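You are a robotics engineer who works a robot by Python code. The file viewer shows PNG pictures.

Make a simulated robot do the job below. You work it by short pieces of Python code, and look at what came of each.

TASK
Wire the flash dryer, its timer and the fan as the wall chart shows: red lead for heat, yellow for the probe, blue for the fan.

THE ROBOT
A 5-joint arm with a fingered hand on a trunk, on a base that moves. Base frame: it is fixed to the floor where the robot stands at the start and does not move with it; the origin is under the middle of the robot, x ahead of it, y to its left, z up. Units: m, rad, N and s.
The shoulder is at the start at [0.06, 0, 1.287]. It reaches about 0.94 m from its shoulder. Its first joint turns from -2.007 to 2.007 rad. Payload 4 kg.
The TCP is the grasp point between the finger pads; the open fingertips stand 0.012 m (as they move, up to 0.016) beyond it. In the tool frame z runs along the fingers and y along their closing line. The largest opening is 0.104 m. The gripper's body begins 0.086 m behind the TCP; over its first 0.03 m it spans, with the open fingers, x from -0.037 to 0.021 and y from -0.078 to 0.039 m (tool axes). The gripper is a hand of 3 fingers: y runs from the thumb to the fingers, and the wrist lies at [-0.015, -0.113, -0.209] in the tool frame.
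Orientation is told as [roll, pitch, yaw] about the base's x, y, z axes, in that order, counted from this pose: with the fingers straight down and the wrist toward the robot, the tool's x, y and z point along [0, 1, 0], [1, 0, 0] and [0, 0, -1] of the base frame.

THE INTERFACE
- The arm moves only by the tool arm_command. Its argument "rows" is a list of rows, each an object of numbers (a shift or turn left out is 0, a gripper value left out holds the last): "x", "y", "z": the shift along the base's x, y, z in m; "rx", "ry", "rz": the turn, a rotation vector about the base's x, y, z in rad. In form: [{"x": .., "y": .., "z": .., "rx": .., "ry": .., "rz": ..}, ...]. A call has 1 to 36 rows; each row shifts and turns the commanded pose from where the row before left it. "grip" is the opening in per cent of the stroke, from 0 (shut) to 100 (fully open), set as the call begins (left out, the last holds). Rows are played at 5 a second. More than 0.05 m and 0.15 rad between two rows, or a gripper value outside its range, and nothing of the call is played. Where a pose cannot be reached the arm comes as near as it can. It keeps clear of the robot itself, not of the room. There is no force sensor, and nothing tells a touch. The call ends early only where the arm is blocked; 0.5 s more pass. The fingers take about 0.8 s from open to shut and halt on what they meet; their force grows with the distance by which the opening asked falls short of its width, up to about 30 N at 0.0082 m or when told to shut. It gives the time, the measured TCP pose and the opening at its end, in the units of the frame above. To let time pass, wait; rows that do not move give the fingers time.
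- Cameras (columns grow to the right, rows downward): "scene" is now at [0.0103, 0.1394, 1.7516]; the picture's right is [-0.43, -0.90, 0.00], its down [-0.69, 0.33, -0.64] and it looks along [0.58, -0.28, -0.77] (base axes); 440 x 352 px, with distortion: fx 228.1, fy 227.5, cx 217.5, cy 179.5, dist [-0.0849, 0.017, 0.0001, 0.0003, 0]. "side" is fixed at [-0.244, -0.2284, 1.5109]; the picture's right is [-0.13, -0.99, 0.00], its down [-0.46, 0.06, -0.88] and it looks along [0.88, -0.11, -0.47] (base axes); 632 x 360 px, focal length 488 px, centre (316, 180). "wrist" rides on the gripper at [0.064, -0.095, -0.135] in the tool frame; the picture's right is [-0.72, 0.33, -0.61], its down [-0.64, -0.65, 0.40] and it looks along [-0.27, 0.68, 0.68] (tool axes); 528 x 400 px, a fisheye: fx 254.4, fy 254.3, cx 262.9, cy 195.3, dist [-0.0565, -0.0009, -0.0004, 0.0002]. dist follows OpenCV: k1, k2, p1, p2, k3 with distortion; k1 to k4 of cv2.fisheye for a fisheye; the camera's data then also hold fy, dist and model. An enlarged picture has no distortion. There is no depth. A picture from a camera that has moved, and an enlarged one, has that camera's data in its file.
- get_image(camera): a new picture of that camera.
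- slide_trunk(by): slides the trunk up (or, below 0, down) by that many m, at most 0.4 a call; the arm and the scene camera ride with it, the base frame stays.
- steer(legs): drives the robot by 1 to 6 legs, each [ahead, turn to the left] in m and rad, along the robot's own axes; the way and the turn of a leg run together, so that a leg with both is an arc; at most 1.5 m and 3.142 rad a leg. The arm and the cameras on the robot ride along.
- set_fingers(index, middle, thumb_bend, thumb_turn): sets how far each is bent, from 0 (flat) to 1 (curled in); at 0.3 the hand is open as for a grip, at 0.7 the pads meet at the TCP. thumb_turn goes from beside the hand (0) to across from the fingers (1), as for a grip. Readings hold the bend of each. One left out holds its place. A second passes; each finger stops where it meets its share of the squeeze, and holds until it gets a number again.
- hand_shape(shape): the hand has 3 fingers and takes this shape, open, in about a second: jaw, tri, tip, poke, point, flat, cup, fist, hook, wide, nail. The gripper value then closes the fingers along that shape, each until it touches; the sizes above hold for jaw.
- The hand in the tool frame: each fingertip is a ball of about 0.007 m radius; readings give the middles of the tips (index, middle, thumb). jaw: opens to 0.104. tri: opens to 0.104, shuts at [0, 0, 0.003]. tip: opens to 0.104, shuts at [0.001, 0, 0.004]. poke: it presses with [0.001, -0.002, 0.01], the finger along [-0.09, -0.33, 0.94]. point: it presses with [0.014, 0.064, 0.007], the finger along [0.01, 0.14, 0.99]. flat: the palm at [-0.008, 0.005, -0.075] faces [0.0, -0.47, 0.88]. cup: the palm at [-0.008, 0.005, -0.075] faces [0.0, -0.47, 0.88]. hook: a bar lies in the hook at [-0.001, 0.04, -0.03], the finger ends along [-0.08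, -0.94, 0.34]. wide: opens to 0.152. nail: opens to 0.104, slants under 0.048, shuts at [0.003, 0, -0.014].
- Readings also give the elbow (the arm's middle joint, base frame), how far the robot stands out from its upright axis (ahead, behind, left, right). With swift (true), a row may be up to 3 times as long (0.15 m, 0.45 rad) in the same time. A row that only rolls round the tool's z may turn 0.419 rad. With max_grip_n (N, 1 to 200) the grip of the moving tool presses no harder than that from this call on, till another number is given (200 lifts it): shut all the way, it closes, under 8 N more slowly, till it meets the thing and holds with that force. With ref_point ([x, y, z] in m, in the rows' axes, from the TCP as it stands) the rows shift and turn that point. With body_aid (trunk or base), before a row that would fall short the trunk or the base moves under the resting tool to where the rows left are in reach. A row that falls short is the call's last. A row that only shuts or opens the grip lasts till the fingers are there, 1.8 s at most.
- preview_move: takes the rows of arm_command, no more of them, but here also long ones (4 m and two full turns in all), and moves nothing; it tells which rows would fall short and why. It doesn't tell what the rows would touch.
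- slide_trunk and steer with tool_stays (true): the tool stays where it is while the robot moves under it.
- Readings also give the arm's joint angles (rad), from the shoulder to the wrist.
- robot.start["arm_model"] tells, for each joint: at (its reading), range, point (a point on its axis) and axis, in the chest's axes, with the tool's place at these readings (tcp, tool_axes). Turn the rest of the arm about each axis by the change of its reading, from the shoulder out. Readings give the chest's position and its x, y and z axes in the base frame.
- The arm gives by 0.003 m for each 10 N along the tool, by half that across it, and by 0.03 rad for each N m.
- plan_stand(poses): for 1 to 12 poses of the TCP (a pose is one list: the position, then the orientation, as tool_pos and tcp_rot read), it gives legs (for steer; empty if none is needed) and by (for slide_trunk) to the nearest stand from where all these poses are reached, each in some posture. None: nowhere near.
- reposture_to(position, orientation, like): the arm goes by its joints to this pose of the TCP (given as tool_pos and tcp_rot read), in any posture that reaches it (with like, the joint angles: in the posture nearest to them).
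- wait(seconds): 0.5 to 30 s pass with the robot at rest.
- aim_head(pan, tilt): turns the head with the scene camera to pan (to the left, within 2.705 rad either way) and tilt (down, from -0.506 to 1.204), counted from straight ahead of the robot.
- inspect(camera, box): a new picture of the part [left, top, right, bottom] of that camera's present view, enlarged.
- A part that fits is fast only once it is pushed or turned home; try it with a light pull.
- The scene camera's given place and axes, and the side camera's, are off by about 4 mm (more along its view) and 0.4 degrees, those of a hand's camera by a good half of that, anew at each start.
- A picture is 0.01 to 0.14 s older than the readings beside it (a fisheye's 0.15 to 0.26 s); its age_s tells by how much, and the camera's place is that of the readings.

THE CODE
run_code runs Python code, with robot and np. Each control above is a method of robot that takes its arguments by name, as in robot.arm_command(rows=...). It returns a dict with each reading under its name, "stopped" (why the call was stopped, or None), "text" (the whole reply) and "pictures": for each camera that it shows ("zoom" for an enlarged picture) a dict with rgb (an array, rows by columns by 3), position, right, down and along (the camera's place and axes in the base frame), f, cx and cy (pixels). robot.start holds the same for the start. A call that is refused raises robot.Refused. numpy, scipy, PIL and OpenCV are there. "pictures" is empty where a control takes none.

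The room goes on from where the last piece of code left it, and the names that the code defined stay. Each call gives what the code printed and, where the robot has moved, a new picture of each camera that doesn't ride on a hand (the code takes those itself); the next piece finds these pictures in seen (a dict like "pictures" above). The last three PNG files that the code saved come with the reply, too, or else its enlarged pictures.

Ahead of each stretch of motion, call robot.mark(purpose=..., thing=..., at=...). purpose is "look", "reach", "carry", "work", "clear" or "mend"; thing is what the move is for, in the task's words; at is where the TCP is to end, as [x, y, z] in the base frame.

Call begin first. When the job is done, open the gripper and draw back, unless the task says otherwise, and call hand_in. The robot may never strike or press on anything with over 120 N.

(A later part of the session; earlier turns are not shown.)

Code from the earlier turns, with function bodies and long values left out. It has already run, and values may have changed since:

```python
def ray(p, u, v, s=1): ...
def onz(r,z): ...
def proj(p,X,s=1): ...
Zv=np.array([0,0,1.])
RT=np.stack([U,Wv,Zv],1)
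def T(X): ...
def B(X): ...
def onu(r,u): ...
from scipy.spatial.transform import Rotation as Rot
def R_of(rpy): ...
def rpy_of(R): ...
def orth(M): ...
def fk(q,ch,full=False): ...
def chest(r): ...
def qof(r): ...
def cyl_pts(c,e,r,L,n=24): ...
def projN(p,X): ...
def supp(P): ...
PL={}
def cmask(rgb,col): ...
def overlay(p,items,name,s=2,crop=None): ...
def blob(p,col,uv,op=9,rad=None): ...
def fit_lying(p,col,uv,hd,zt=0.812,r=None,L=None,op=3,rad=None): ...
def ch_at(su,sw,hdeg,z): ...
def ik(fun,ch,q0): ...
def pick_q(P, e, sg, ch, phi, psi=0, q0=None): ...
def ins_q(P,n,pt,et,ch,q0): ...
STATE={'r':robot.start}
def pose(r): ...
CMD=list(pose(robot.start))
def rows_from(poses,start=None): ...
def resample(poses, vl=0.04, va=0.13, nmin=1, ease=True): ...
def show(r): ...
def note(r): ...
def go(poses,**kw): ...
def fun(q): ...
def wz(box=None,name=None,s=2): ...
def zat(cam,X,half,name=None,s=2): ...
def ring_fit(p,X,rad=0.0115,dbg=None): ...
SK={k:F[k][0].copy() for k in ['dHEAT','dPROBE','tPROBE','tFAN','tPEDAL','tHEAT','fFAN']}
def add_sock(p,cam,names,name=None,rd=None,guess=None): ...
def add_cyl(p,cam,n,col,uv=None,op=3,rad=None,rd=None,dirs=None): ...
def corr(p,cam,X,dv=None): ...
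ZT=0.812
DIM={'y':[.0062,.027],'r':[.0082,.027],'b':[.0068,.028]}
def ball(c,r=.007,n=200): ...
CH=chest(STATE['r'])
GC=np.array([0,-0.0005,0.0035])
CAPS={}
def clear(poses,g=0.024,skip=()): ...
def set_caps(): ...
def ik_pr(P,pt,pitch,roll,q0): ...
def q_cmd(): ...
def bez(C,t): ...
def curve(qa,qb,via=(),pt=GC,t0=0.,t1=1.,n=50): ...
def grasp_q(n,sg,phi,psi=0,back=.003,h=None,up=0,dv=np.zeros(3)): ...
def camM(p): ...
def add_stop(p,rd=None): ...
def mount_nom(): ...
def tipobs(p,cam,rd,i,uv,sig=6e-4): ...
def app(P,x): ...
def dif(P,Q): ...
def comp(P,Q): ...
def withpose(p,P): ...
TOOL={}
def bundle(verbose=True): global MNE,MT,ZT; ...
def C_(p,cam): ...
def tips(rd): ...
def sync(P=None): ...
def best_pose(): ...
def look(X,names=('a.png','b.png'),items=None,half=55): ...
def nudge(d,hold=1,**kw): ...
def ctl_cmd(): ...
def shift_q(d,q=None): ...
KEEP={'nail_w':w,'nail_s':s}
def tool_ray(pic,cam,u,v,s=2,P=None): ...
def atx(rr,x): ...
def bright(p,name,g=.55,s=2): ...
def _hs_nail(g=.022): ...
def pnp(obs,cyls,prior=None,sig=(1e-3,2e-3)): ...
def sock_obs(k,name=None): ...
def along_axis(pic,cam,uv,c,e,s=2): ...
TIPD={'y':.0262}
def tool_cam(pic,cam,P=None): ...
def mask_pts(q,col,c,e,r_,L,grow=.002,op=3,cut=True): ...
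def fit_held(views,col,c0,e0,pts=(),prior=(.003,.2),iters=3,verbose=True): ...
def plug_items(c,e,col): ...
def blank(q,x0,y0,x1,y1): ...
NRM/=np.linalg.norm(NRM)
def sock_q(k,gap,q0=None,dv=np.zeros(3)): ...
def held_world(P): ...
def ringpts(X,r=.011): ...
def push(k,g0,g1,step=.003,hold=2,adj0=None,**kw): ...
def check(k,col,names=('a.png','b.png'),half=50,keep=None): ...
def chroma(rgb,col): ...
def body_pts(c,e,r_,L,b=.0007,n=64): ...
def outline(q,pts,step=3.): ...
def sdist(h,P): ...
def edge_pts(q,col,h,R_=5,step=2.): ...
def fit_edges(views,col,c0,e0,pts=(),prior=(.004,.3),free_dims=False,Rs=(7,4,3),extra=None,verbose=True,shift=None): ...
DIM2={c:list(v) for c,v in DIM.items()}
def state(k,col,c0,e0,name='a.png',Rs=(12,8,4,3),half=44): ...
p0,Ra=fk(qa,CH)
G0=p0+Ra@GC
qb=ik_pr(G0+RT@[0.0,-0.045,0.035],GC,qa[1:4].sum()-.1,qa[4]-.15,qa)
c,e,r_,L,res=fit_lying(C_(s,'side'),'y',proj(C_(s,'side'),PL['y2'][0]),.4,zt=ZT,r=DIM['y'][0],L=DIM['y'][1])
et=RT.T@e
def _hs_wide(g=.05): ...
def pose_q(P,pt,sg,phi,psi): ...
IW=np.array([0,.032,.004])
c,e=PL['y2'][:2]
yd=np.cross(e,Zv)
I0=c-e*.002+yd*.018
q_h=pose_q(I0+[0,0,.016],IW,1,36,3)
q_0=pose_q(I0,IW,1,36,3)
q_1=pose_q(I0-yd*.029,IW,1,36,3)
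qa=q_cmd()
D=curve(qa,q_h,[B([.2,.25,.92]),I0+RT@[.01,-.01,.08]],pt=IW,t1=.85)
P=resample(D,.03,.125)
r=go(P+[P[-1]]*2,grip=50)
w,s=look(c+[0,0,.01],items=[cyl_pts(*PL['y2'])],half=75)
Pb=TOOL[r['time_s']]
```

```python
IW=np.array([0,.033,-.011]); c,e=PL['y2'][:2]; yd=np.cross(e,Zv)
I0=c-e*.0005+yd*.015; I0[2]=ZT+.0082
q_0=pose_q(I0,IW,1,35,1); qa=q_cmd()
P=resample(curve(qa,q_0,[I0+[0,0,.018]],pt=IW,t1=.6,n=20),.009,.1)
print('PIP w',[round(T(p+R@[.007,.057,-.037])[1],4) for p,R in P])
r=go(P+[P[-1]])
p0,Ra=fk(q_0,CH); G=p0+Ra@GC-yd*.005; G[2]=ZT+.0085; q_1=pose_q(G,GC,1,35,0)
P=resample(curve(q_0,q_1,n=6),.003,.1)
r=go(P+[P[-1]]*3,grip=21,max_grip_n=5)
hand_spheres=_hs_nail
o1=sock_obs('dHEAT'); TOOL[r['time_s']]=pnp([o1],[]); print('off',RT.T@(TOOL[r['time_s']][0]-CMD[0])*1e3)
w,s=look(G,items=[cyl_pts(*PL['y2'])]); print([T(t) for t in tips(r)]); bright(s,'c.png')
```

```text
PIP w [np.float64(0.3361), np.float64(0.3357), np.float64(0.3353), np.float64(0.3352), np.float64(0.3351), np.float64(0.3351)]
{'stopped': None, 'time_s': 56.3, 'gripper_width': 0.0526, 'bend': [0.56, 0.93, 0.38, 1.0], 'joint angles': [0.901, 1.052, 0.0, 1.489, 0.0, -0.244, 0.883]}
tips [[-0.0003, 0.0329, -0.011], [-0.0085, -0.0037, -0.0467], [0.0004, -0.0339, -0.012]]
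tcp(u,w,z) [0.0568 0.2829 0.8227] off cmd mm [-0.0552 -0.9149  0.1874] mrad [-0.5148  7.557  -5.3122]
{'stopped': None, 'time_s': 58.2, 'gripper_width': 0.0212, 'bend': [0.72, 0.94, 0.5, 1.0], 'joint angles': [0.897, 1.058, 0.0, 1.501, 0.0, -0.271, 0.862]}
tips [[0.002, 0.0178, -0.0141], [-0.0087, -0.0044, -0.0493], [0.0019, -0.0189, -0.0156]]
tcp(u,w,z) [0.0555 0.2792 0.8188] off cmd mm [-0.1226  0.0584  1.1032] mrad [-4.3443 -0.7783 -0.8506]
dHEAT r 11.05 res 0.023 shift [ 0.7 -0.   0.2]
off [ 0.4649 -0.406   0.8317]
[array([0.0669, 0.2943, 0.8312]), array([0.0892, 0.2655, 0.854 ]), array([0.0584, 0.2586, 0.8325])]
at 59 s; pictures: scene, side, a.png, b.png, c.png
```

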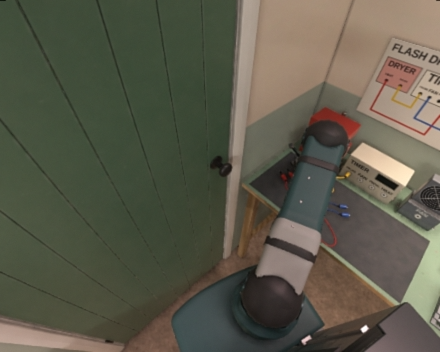

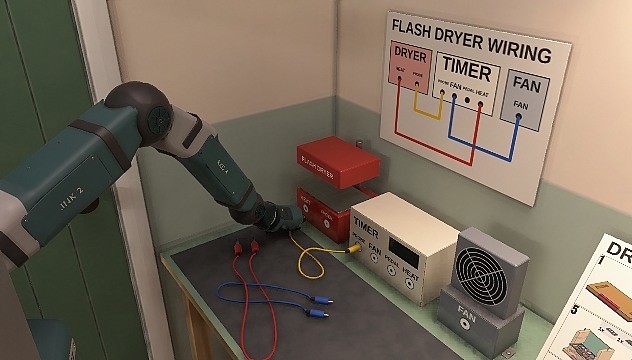

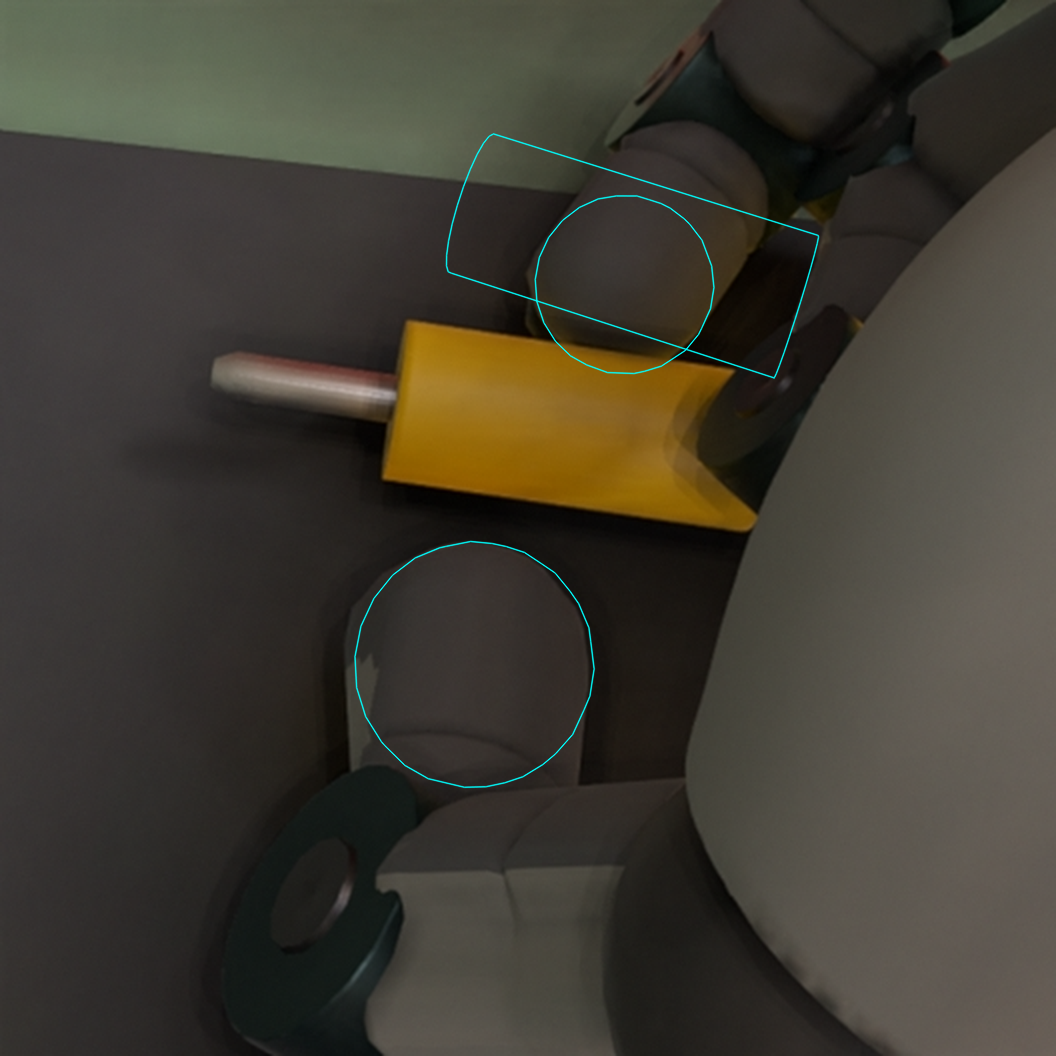

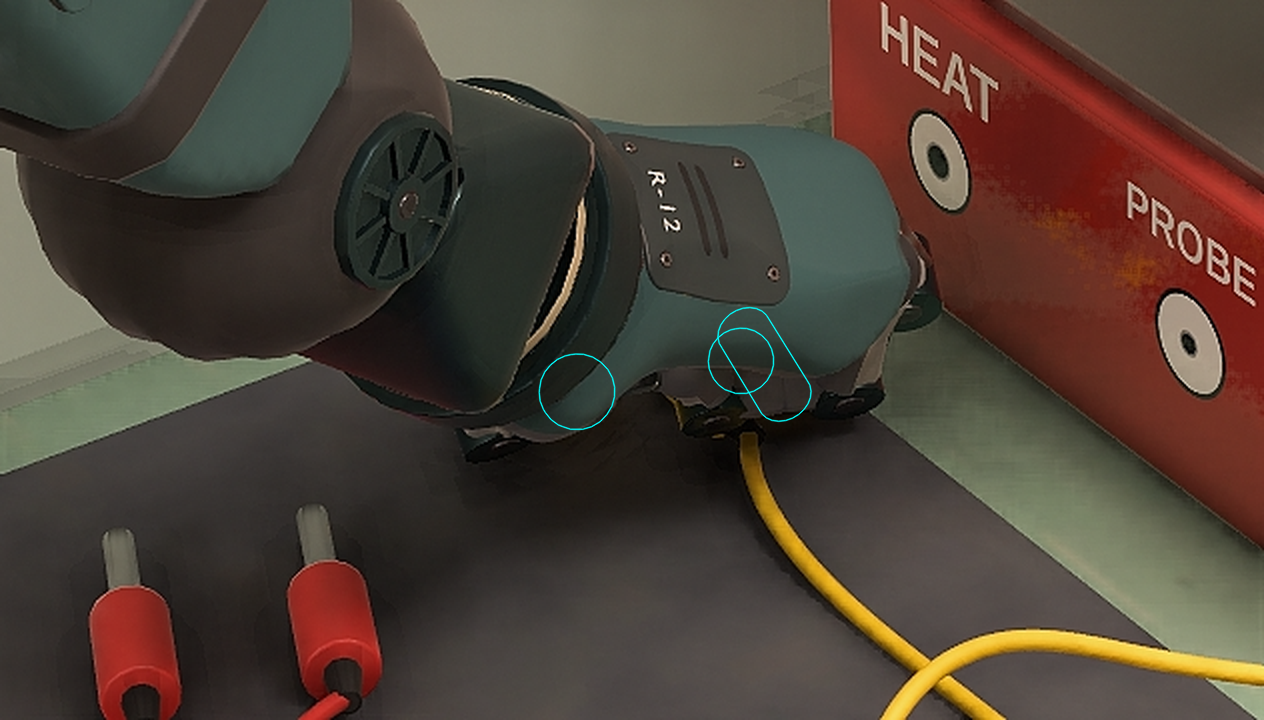

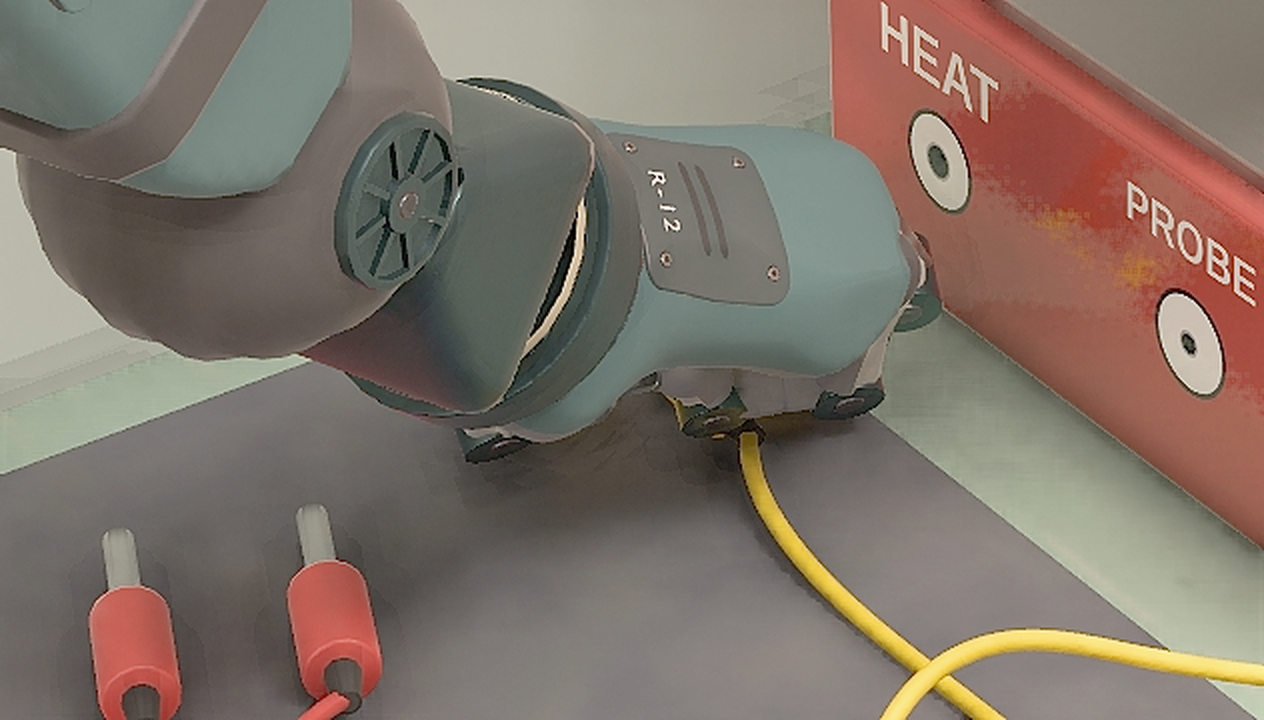

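```python
Pb=TOOL[r['time_s']]; q=tool_cam(w,'wrist')
cw=onz(ray(C_(w,'wrist'),578,425,2),ZT+.006); tw=onz(ray(C_(w,'wrist'),212,371,2),ZT+.006); ew=(tw-cw)/np.linalg.norm(tw-cw); print(np.linalg.norm(tw-cw))
c2,e2=fit_edges([q],'y',Pb[1].T@(cw-Pb[0]),Pb[1].T@ew,pts=[(q,TIPD['y'],(212/2,371/2))],Rs=(12,8,4,3))
cw,ew=Pb[0]+Pb[1]@c2,Pb[1]@e2; et=RT.T@ew
print(T(cw),'height',cw[2]-ZT,'slope',np.degrees(np.arcsin(ew[2])),'left of w',np.degrees(np.arctan2(-et[0],et[1])),'grip behind centre',(c2-GC)@e2)
_=overlay(q,[body_pts(c2,e2,*DIM2['y'])]+plug_items(c2,e2,'y')[1:],'a.png')
```

```text
0.027917919223654605
c [ 0.0003  0.0045 -0.0132] e [ 0.8206 -0.2526  0.5126] phi 32.0 theta -14.6 tip [ 0.0229 -0.0024  0.0009] sd [0.17 0.25 0.32] [1.4 1. ] n [216] med [np.float64(0.18)] shift [ 0. -0.] 
[0.0643 0.2813 0.8295] height 0.006777320619831717 slope 2.8563527658751133 left of w 89.75971223531722 grip behind centre -0.0019966014063038775
at 59 s; pictures: a.png
```

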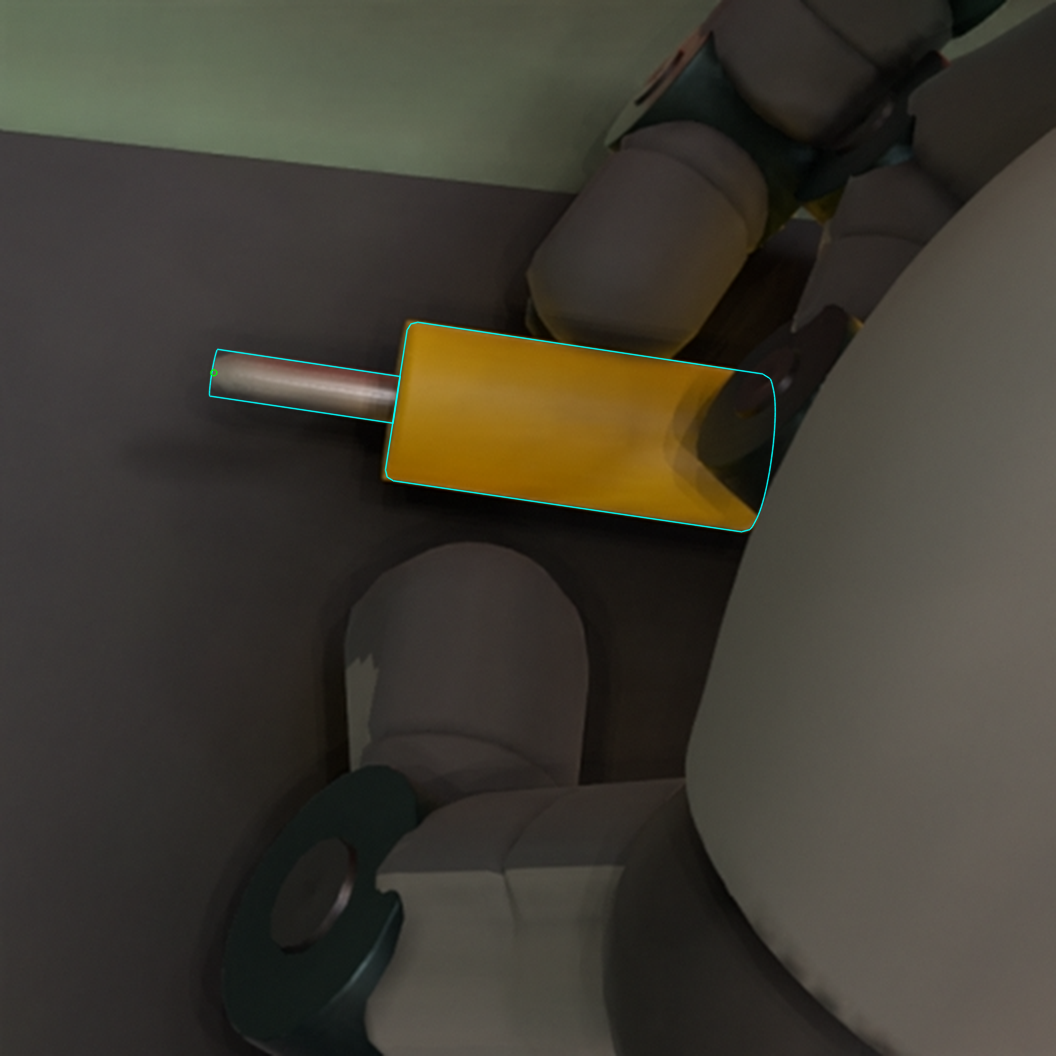

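```python
qa=q_cmd(); d=RT.T@(-ew*.0062+np.cross(ew,Zv)*.0025); d[2]=-.0022; qb=shift_q(d,qa)
P=resample(curve(qa,qb,n=6),.004,.1); r=go(P+[P[-1]])
r=go([tuple(CMD)]*4,grip=0,max_grip_n=5)
o1=sock_obs('dHEAT'); Pb=TOOL[r['time_s']]=pnp([o1],[]); print('off',RT.T@(Pb[0]-CMD[0])*1e3)
w,s=look(Pb[0]+Pb[1]@(GC+[.005,0,.003]),items=[],half=50); print([T(t)-[0,0,ZT] for t in tips(r)]); bright(w,'a.png',.7)
```

```text
{'stopped': None, 'time_s': 60.2, 'gripper_width': 0.0217, 'bend': [0.72, 0.93, 0.5, 1.0], 'joint angles': [0.906, 1.061, 0.0, 1.504, 0.0, -0.286, 0.864]}
tips [[0.002, 0.0178, -0.0141], [-0.0094, -0.0033, -0.0472], [0.0031, -0.0195, -0.0151]]
tcp(u,w,z) [0.0617 0.2812 0.8162] off cmd mm [-0.1623 -0.4632  0.7032] mrad [ 3.9929  3.1914 -2.3787]
{'stopped': None, 'time_s': 61.7, 'gripper_width': 0.0104, 'bend': [0.75, 0.96, 0.5, 1.0], 'joint angles': [0.906, 1.063, 0.0, 1.504, 0.0, -0.288, 0.864]}
tips [[0.0028, 0.0095, -0.014], [-0.0091, -0.0038, -0.0512], [0.0035, -0.014, -0.0165]]
tcp(u,w,z) [0.0621 0.281  0.8155] off cmd mm [ 0.19   -0.6526  0.0032] mrad [ 3.9929  3.1914 -2.3787]
dHEAT r 11.08 res 0.015 shift [ 0.4 -0.  -0.3]
off [-0.0767 -0.6728  0.2594]
[array([0.0699, 0.2886, 0.0061]), array([0.0964, 0.2674, 0.0296]), array([0.0645, 0.2657, 0.0085])]
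at 62 s; pictures: scene, side, b.png, a.png
```

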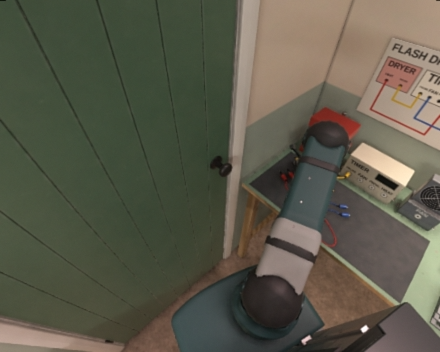

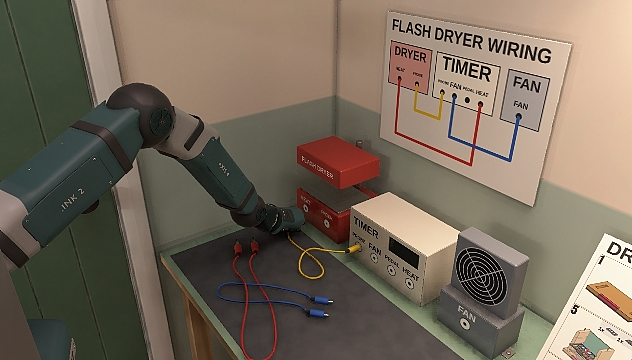

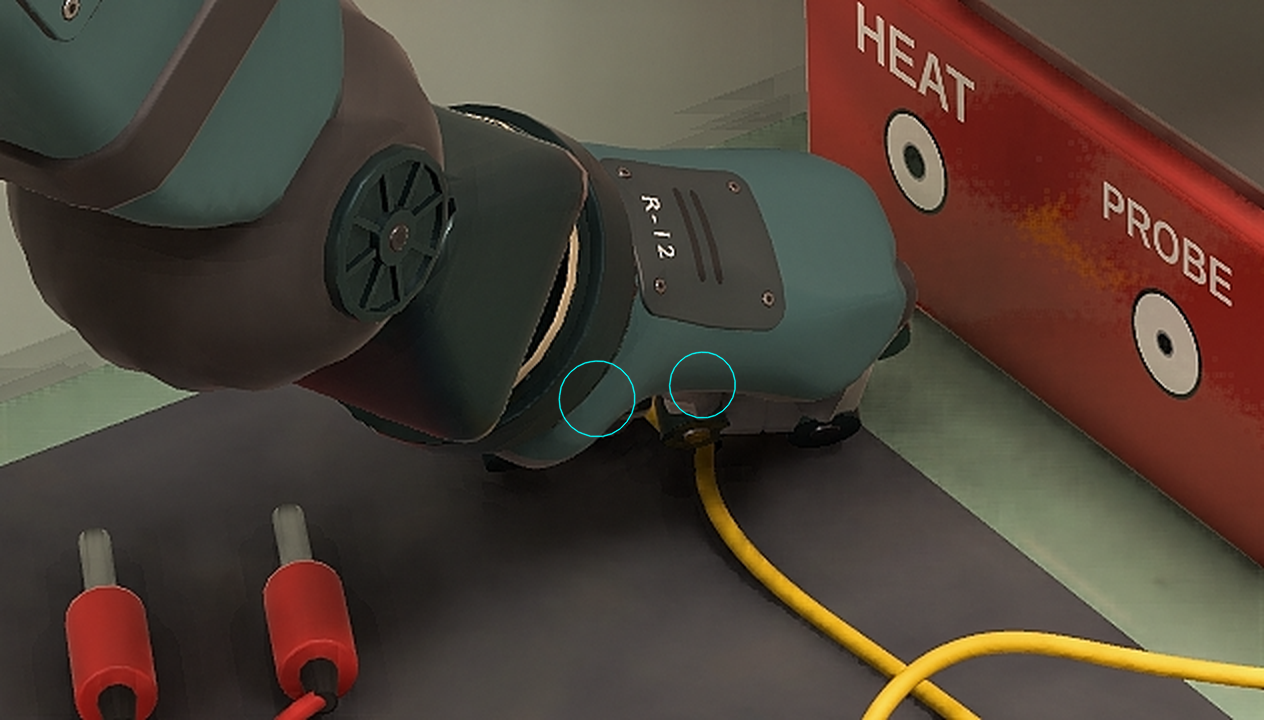

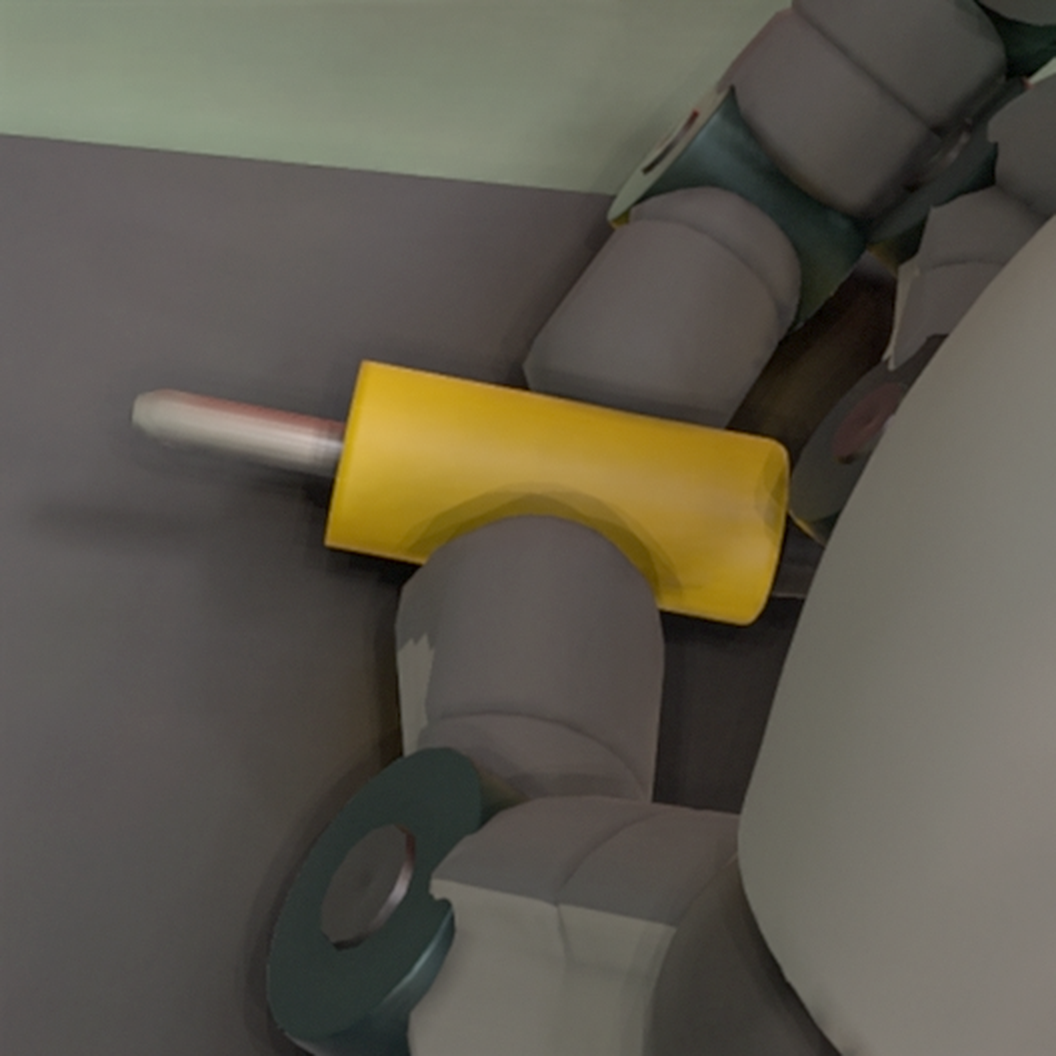

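```python
q=tool_cam(w,'wrist')
c2,e2=fit_edges([q],'y',np.array([.005,-.002,-.012]),e2,pts=[(q,TIPD['y'],(134/2,411/2))],Rs=(16,12,8,4,3))
cw,ew=Pb[0]+Pb[1]@c2,Pb[1]@e2; print('height',cw[2]-ZT,'slope',np.degrees(np.arcsin(ew[2])),'grip behind centre',(c2-GC)@e2)
_=overlay(q,[body_pts(c2,e2,*DIM2['y'])]+plug_items(c2,e2,'y')[1:],'a.png')
cH,eH=c2,e2; tipH=cH+eH*TIPD['y']; CAPS.pop('y2',None)
for gap in (.008,-.0137,-.019):
    qq=sock_q('dPROBE',gap,qa+[.1,0,0,.6,1.3]); p,R=fk(qq,CH); print(gap,qq.round(2),'psi',np.degrees(np.arcsin(-R[2,1])).round(0)); clear([(p,R)],g=.008)
clear([(p,R)],g=.018)
```

```text
c [ 0.0052 -0.0027 -0.0151] e [ 0.8581 -0.2523  0.4473] phi 27.5 theta -14.6 tip [ 0.0288 -0.0097 -0.0028] sd [0.11 0.17 0.21] [0.5 0.4] n [250] med [np.float64(0.14)] shift [-0. -0.] 
height 0.008338296697532277 slope 7.398410515692439 grip behind centre 0.0029640513971208285
0.008 [1.   1.09 1.12 0.72 2.36] psi 45.0
clearance mm (row, part): {'dryer': (np.float64(24.2), 0, 13), 'head': (np.float64(-3.0), 0, 21), 'mat': (np.float64(8.3), 0, 4)}
-0.0137 [1.01 1.16 0.97 0.8  2.35] psi 45.0
clearance mm (row, part): {'dryer': (np.float64(2.5), 0, 13), 'head': (np.float64(-15.0), 0, 21), 'mat': (np.float64(8.4), 0, 4)}
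-0.019 [1.01 1.18 0.93 0.82 2.35] psi 45.0
clearance mm (row, part): {'dryer': (np.float64(-2.8), 0, 13), 'head': (np.float64(-15.0), 0, 21), 'mat': (np.float64(8.4), 0, 4)}
clearance mm (row, part): {'dryer': (np.float64(-4.1), 0, 13), 'head': (np.float64(-15.0), 0, 21), 'mat': (np.float64(4.9), 0, 4)}
at 62 s; pictures: a.png
```

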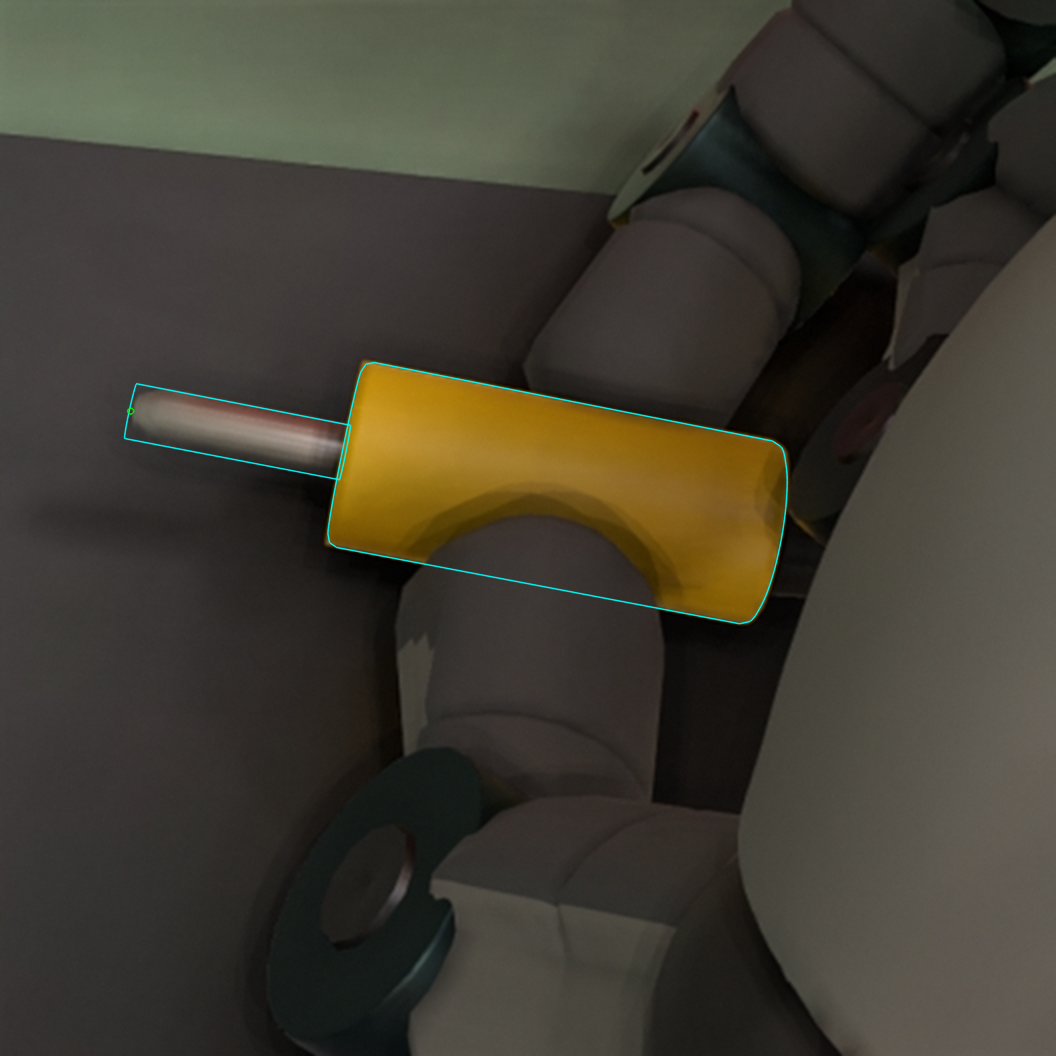

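```python
def lowest(p,R,g):
    Pn,rr=hand_spheres(g); z=(p+Pn@R.T)[:,2]-rr; return z.min()-ZT,int(z.argmin())
qa=q_cmd()
for hd,sl in [(70,0),(70,3),(72,0),(70,-4)]:
    n=RT@np.array([-np.sin(np.radians(hd))*np.cos(np.radians(sl)),np.cos(np.radians(hd))*np.cos(np.radians(sl)),np.sin(np.radians(sl))])
    qq,err=ins_q(B([.066,.272,ZT+.011]),n,cH,eH,CH,qa); p,R=fk(qq,CH)
    print(hd,sl,qq.round(2),err.round(5),'phi',np.degrees(np.arcsin(R[2,0])).round(0),'psi',np.degrees(np.arcsin(-R[2,1])).round(0),lowest(p,R,.008),lowest(p,R,.022)); clear([(p,R)],g=.022)
```

```text
70 0 [0.9  1.13 1.12 0.58 1.21] 0.0 phi 17.0 psi 29.0 (np.float64(-0.0052183534996401715), 4) (np.float64(-0.008630384802841173), 4)
clearance mm (row, part): {'dryer': (np.float64(24.1), 0, 6), 'mat': (np.float64(-8.6), 0, 4)}
70 3 [0.9  1.1  1.21 0.45 1.21] 0.0 phi 21.0 psi 27.0 (np.float64(-0.003459903158747446), 4) (np.float64(-0.006620735272890199), 4)
clearance mm (row, part): {'dryer': (np.float64(23.8), 0, 4), 'mat': (np.float64(-6.6), 0, 4)}
72 0 [0.9  1.13 1.13 0.56 1.18] 0.0 phi 17.0 psi 28.0 (np.float64(-0.004396002845807545), 4) (np.float64(-0.007704067071020004), 4)
clearance mm (row, part): {'dryer': (np.float64(23.0), 0, 4), 'mat': (np.float64(-7.7), 0, 4)}
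70 -4 [0.9  1.19 0.97 0.78 1.22] 0.0 phi 11.0 psi 32.0 (np.float64(-0.007590489624442642), 4) (np.float64(-0.011317160426438932), 4)
clearance mm (row, part): {'dryer': (np.float64(19.9), 0, 6), 'mat': (np.float64(-9.0), 0, 4)}
at 62 s; pictures: none, as the robot has not moved
```

```python
robot.mark(purpose='mend',thing='yellow lead, turn its plug square to the pinch',at=[float(x) for x in CMD[0]])
c=cw.copy(); c[2]=ZT+.006; e=ew.copy(); e[2]=0; e/=np.linalg.norm(e); yd=np.cross(e,Zv); print(T(c),RT.T@e)
IN=np.array([.0025,.0185,-.014])
def at_h(P,h): P=np.array(P); P[2]=ZT+h; return P
qa=q_cmd()
q_a=pose_q(at_h(c-e*.011+yd*.016,.0085),IN,1,30,0)
q_b=pose_q(at_h(c-e*.011+yd*.0035,.0085),IN,1,30,0)
# expected pose after the nudge: turned about 20 degrees round a point near its front
e_n=Rot.from_rotvec(-Zv*np.radians(20)).apply(e); c_n=c+e*.008-e_n*.008-yd*.002
q_c=pose_q(at_h(c_n-e_n*.003,.0095),GC,1,30,0)
P=[tuple(CMD)]+resample(curve(qa,q_a,n=8),.005,.06,ease=False)+resample(curve(q_a,q_b,n=8),.004,.1,ease=False)+[fk(q_b,CH)]+resample(curve(q_b,q_c,[fk(q_b,CH)[0]+fk(q_b,CH)[1]@GC+yd*.007],n=8),.005,.1,ease=False)
print(len(P)); r=go(P+[P[-1]]*2,grip=24)
o1=sock_obs('dHEAT'); Pb=TOOL[r['time_s']]=pnp([o1],[]); print('off',RT.T@(Pb[0]-CMD[0])*1e3)
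w,s=look(Pb[0]+Pb[1]@(GC+[.005,0,.003]),items=[cyl_pts(c_n,e_n,*DIM2['y'])],half=50)
```

```text
[0.0654 0.2771 0.8287] [-0.9999  0.0126  0.    ]
11
{'stopped': None, 'time_s': 65.3, 'gripper_width': 0.0254, 'bend': [0.71, 0.93, 0.5, 1.0], 'joint angles': [0.901, 1.038, 0.0, 1.503, 0.0, -0.209, 0.77]}
tips [[0.0022, 0.0196, -0.0142], [-0.0088, -0.0037, -0.0464], [0.0022, -0.0194, -0.0148]]
tcp(u,w,z) [0.0621 0.2733 0.8181] off cmd mm [-0.2299 -0.14   -0.0556] mrad [-1.0853  4.711  -4.8045]
dHEAT r 11.03 res 0.012 shift [0.4 0.  0.4]
off [-0.211   0.0853 -0.4238]
at 65 s; pictures: scene, side, a.png, b.png
```

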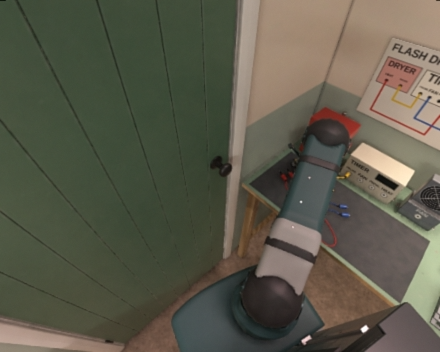

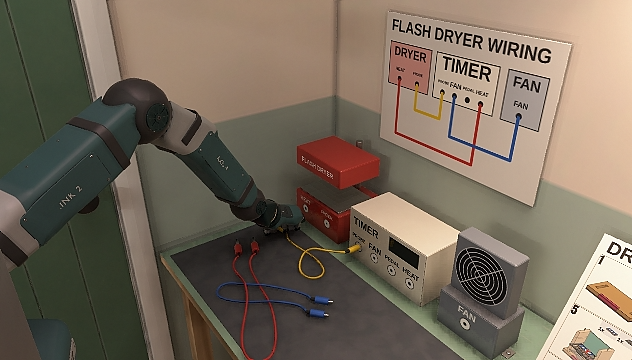

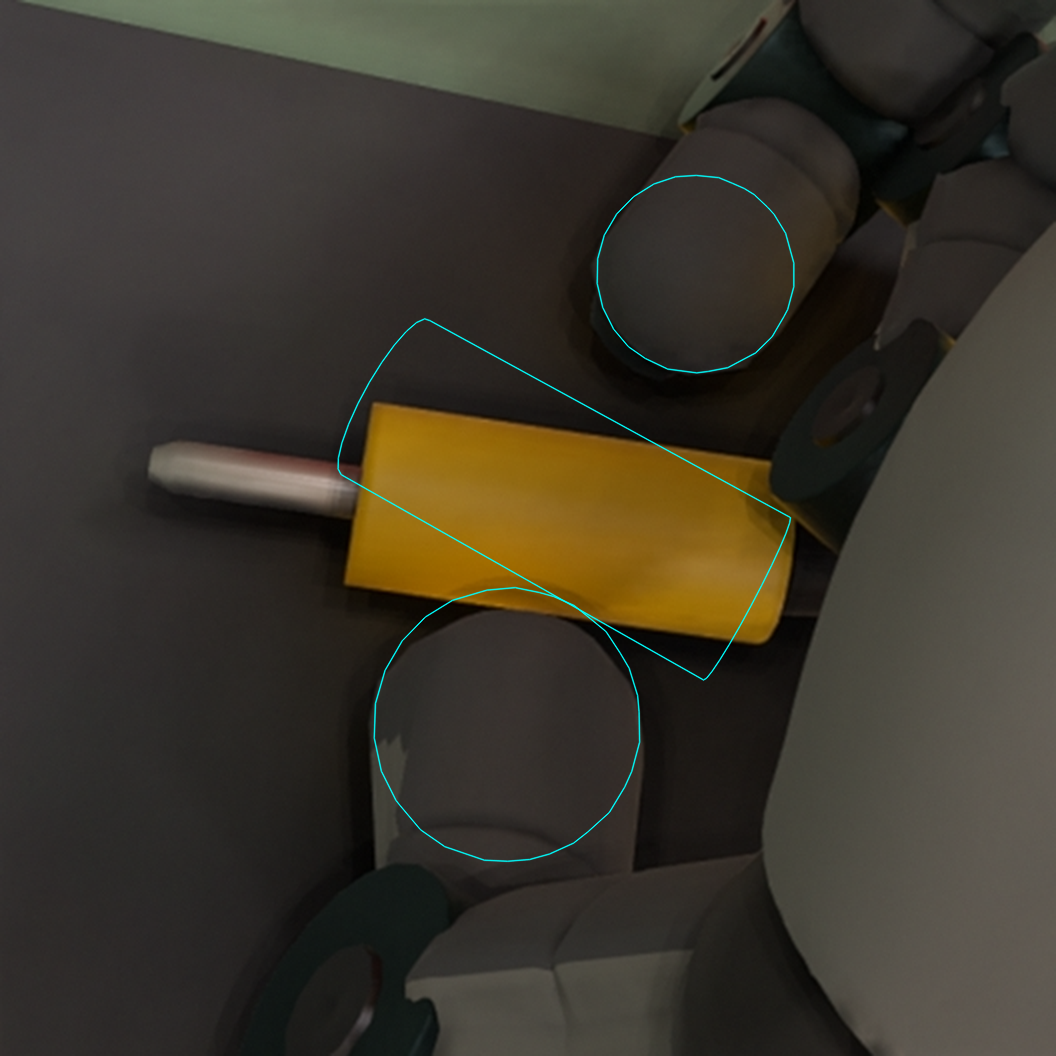

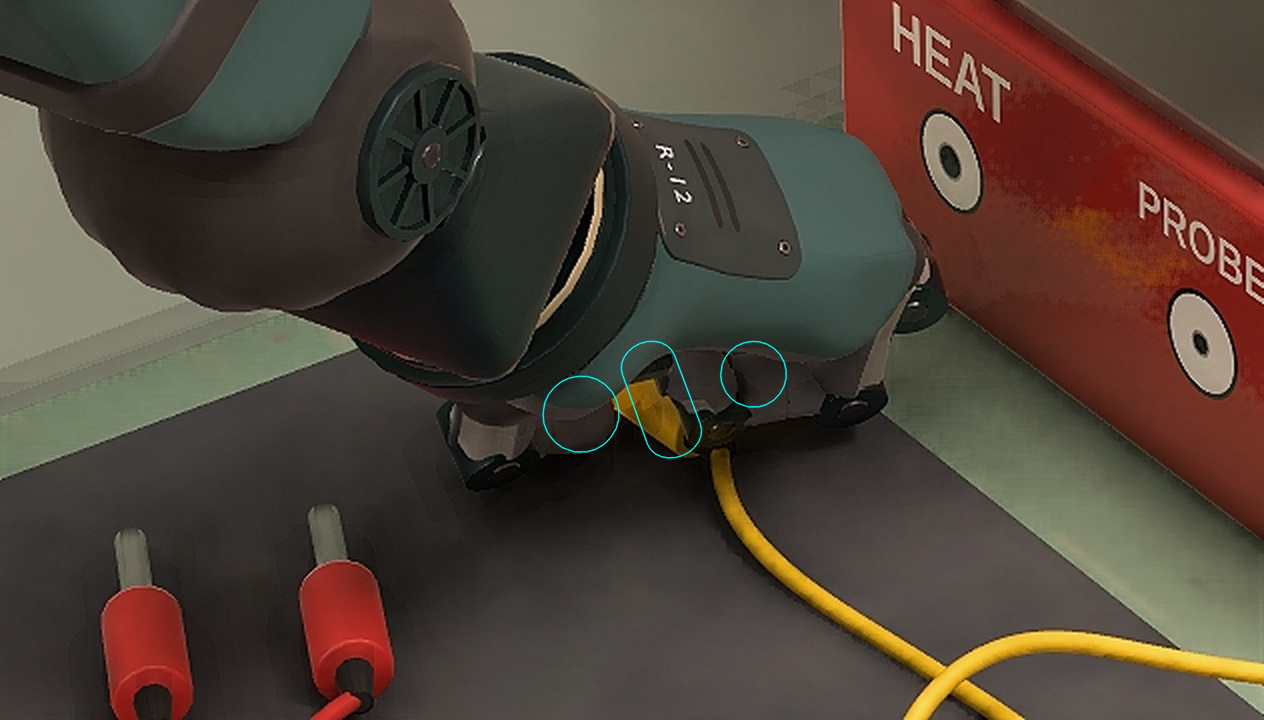

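```python
def fit_from_clicks(w,col,cuv,tuv,Pb,name='a.png',h=None):
    q=tool_cam(w,'wrist'); h=h or DIM2[col][0]; W_=C_(w,'wrist')
    cw=onz(ray(W_,*cuv,2),ZT+h); tw=onz(ray(W_,*tuv,2),ZT+h); ew=(tw-cw)/np.linalg.norm(tw-cw)
    c2,e2=fit_edges([q],col,Pb[1].T@(cw-Pb[0]),Pb[1].T@ew,pts=[(q,TIPD[col],(tuv[0]/2,tuv[1]/2))],Rs=(14,10,6,4,3))
    cw,ew=Pb[0]+Pb[1]@c2,Pb[1]@e2; et=RT.T@ew
    print(T(cw),'height',round(cw[2]-ZT,4),'slope',np.degrees(np.arcsin(ew[2])).round(1),'left of w',np.degrees(np.arctan2(-et[0],et[1])).round(1),'grip behind centre',round((c2-GC)@e2,4))
    if name: overlay(q,[body_pts(c2,e2,*DIM2[col])]+plug_items(c2,e2,col)[1:],name)
    return c2,e2,cw,ew
c2,e2,cw,ew=fit_from_clicks(w,'y',(572,520),(150,466),Pb)
e=ew.copy(); e[2]=0; e/=np.linalg.norm(e); PL['y2']=(at_h(cw,.006),e,*DIM2['y'])
for ph in (6,10,14): qg,Pg=grasp_q('y2',1,ph,back=.003,h=.007); clear([fk(qg,CH)],g=.024)
```

```text
c [ 0.0022 -0.0027 -0.0118] e [ 0.8334 -0.2789  0.477 ] phi 29.8 theta -16.2 tip [ 0.0251 -0.0103  0.0013] sd [0.11 0.16 0.2 ] [0.5 0.3] n [283] med [np.float64(0.14)] shift [-0.  0.] 
[0.0655 0.2701 0.8291] height 0.0063 slope 0.5 left of w 94.6 grip behind centre 0.002
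y2 q [0.89 1.06 1.34 0.09 0.17] err 0.0 theta 10.5
clearance mm (row, part): {'dryer': (np.float64(18.5), 0, 4), 'mat': (np.float64(2.4), 0, 12)}
y2 q [0.89 1.05 1.36 0.06 0.28] err 0.0 theta 5.2
clearance mm (row, part): {'dryer': (np.float64(16.9), 0, 4), 'mat': (np.float64(2.3), 0, 12)}
y2 q [0.89 1.05 1.39 0.02 0.39] err 0.0 theta 0.2
clearance mm (row, part): {'dryer': (np.float64(15.9), 0, 4), 'mat': (np.float64(2.2), 0, 12)}
at 65 s; pictures: a.png
```

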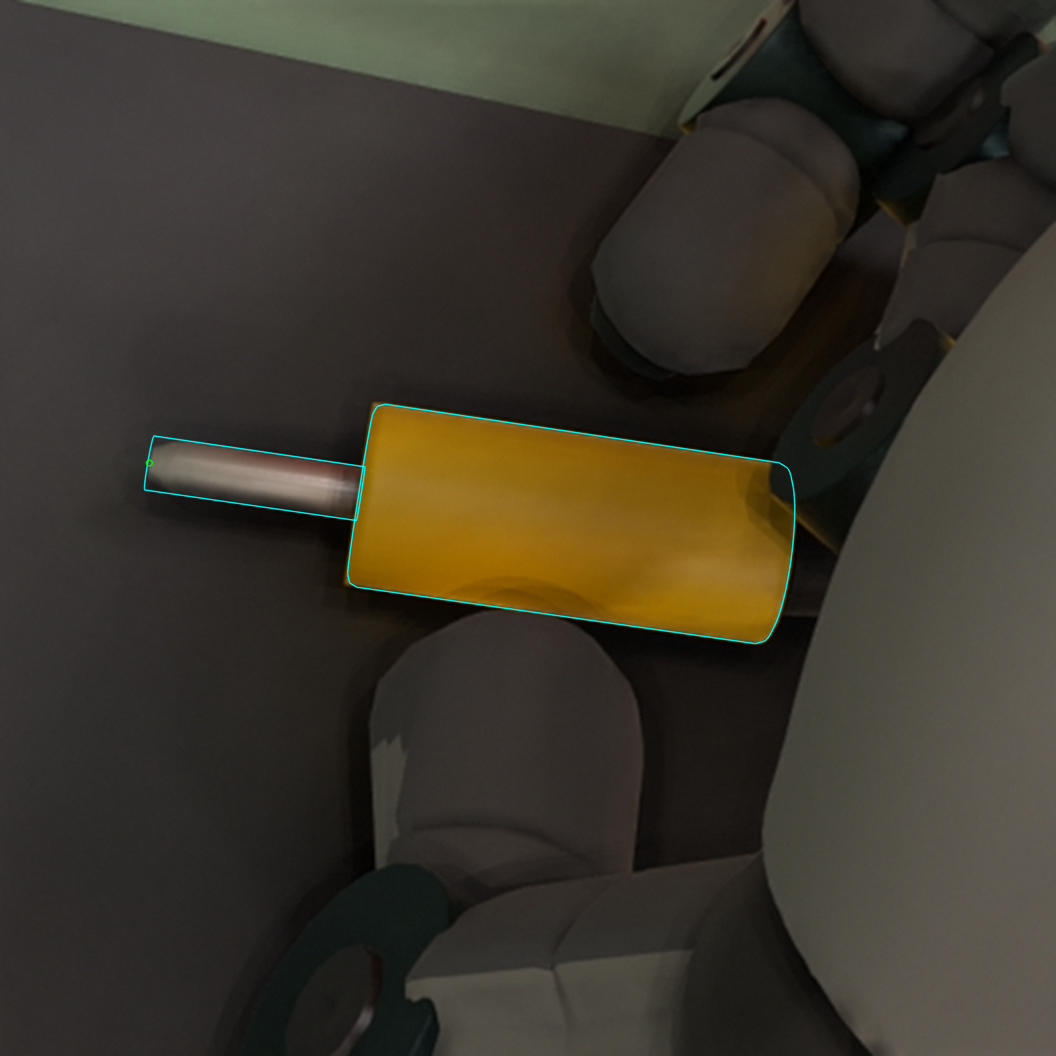

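```python
qg,Pg=grasp_q('y2',1,9,back=.003,h=.0072,dv=np.cross(e,Zv)*.001)
qa=q_cmd(); P=resample(curve(qa,qg,[Pg+[0,0,.005]],t1=.85,n=20),.01,.1); clear(P,g=.024)
r=go(P+[P[-1]]*2)
r=go([tuple(CMD)]*4,grip=0,max_grip_n=5)
o1=sock_obs('dHEAT'); Pb=TOOL[r['time_s']]=pnp([o1],[]); print('off',RT.T@(Pb[0]-CMD[0])*1e3)
def held(col,c0,e0,name='a.png',Pb=None,Rs=(16,12,8,4,3),half=48,pts=()):
    r=STATE['r']; Pb=Pb or TOOL.get(r['time_s']) or best_pose(); TOOL[r['time_s']]=Pb
    w=zat('wrist',Pb[0]+Pb[1]@(c0+e0*(TIPD[col]-.0138)/2),half); add_stop(w); q=tool_cam(w,'wrist')
    c2,e2=fit_edges([q],col,c0,e0,Rs=Rs); cw,ew=Pb[0]+Pb[1]@c2,Pb[1]@e2; et=RT.T@ew
    print(T(cw),'height',round(cw[2]-ZT,4),'slope',np.degrees(np.arcsin(ew[2])).round(1),'left of w',np.degrees(np.arctan2(-et[0],et[1])).round(1),'grip behind centre',round((c2-GC)@e2,4))
    qb=dict(q); qb['rgb']=np.clip((q['rgb']/255.)**.7*255,0,255).astype(np.uint8)
    overlay(qb,[body_pts(c2,e2,*DIM2[col])]+plug_items(c2,e2,col)[1:],name); return c2,e2,w
c2,e2,w=held('y',Pb[1].T@(PL['y2'][0]-Pb[0])+[0,-.001,0],Pb[1].T@e)
```

```text
y2 q [0.89 1.06 1.35 0.07 0.26] err 0.0 theta 6.5
clearance mm (row, part): {'dryer': (np.float64(15.1), 2, 4), 'mat': (np.float64(2.5), 6, 12)}
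{'stopped': None, 'time_s': 67.2, 'gripper_width': 0.0254, 'bend': [0.71, 0.93, 0.5, 1.0], 'joint angles': [0.89, 1.056, 0.0, 1.353, 0.0, 0.073, 0.262]}
tips [[0.0022, 0.0196, -0.0142], [-0.0088, -0.0037, -0.0464], [0.0022, -0.0194, -0.0148]]
tcp(u,w,z) [0.0676 0.2719 0.816 ] off cmd mm [-0.4861 -0.395   1.2136] mrad [-2.5192  2.4864 -3.8527]
{'stopped': None, 'time_s': 68.7, 'gripper_width': 0.0072, 'bend': [0.75, 0.95, 0.5, 1.0], 'joint angles': [0.89, 1.056, 0.0, 1.353, 0.0, 0.07, 0.262]}
tips [[0.004, 0.0065, -0.0137], [-0.0094, -0.0037, -0.0501], [0.0027, -0.0151, -0.0149]]
tcp(u,w,z) [0.0676 0.2718 0.8156] off cmd mm [-0.4454 -0.5305  0.8136] mrad [-0.9363  4.8305 -3.8498]
dHEAT r 11.02 res 0.493 shift [-0.1  0.   0.5]
off [-0.3634 -0.4472 -0.3993]
c [ 0.0059 -0.0061 -0.0144] e [0.9901 0.0487 0.1317] phi 7.6 theta 2.8 tip [ 0.0332 -0.0048 -0.0108] sd [0.13 0.17 0.22] [0.9 0.7] n [250] med [np.float64(0.21)] shift [-0.  0.] 
[0.0654 0.2652 0.8295] height 0.0068 slope 1.7 left of w 98.0 grip behind centre 0.0035
at 69 s; pictures: scene, side, a.png
```

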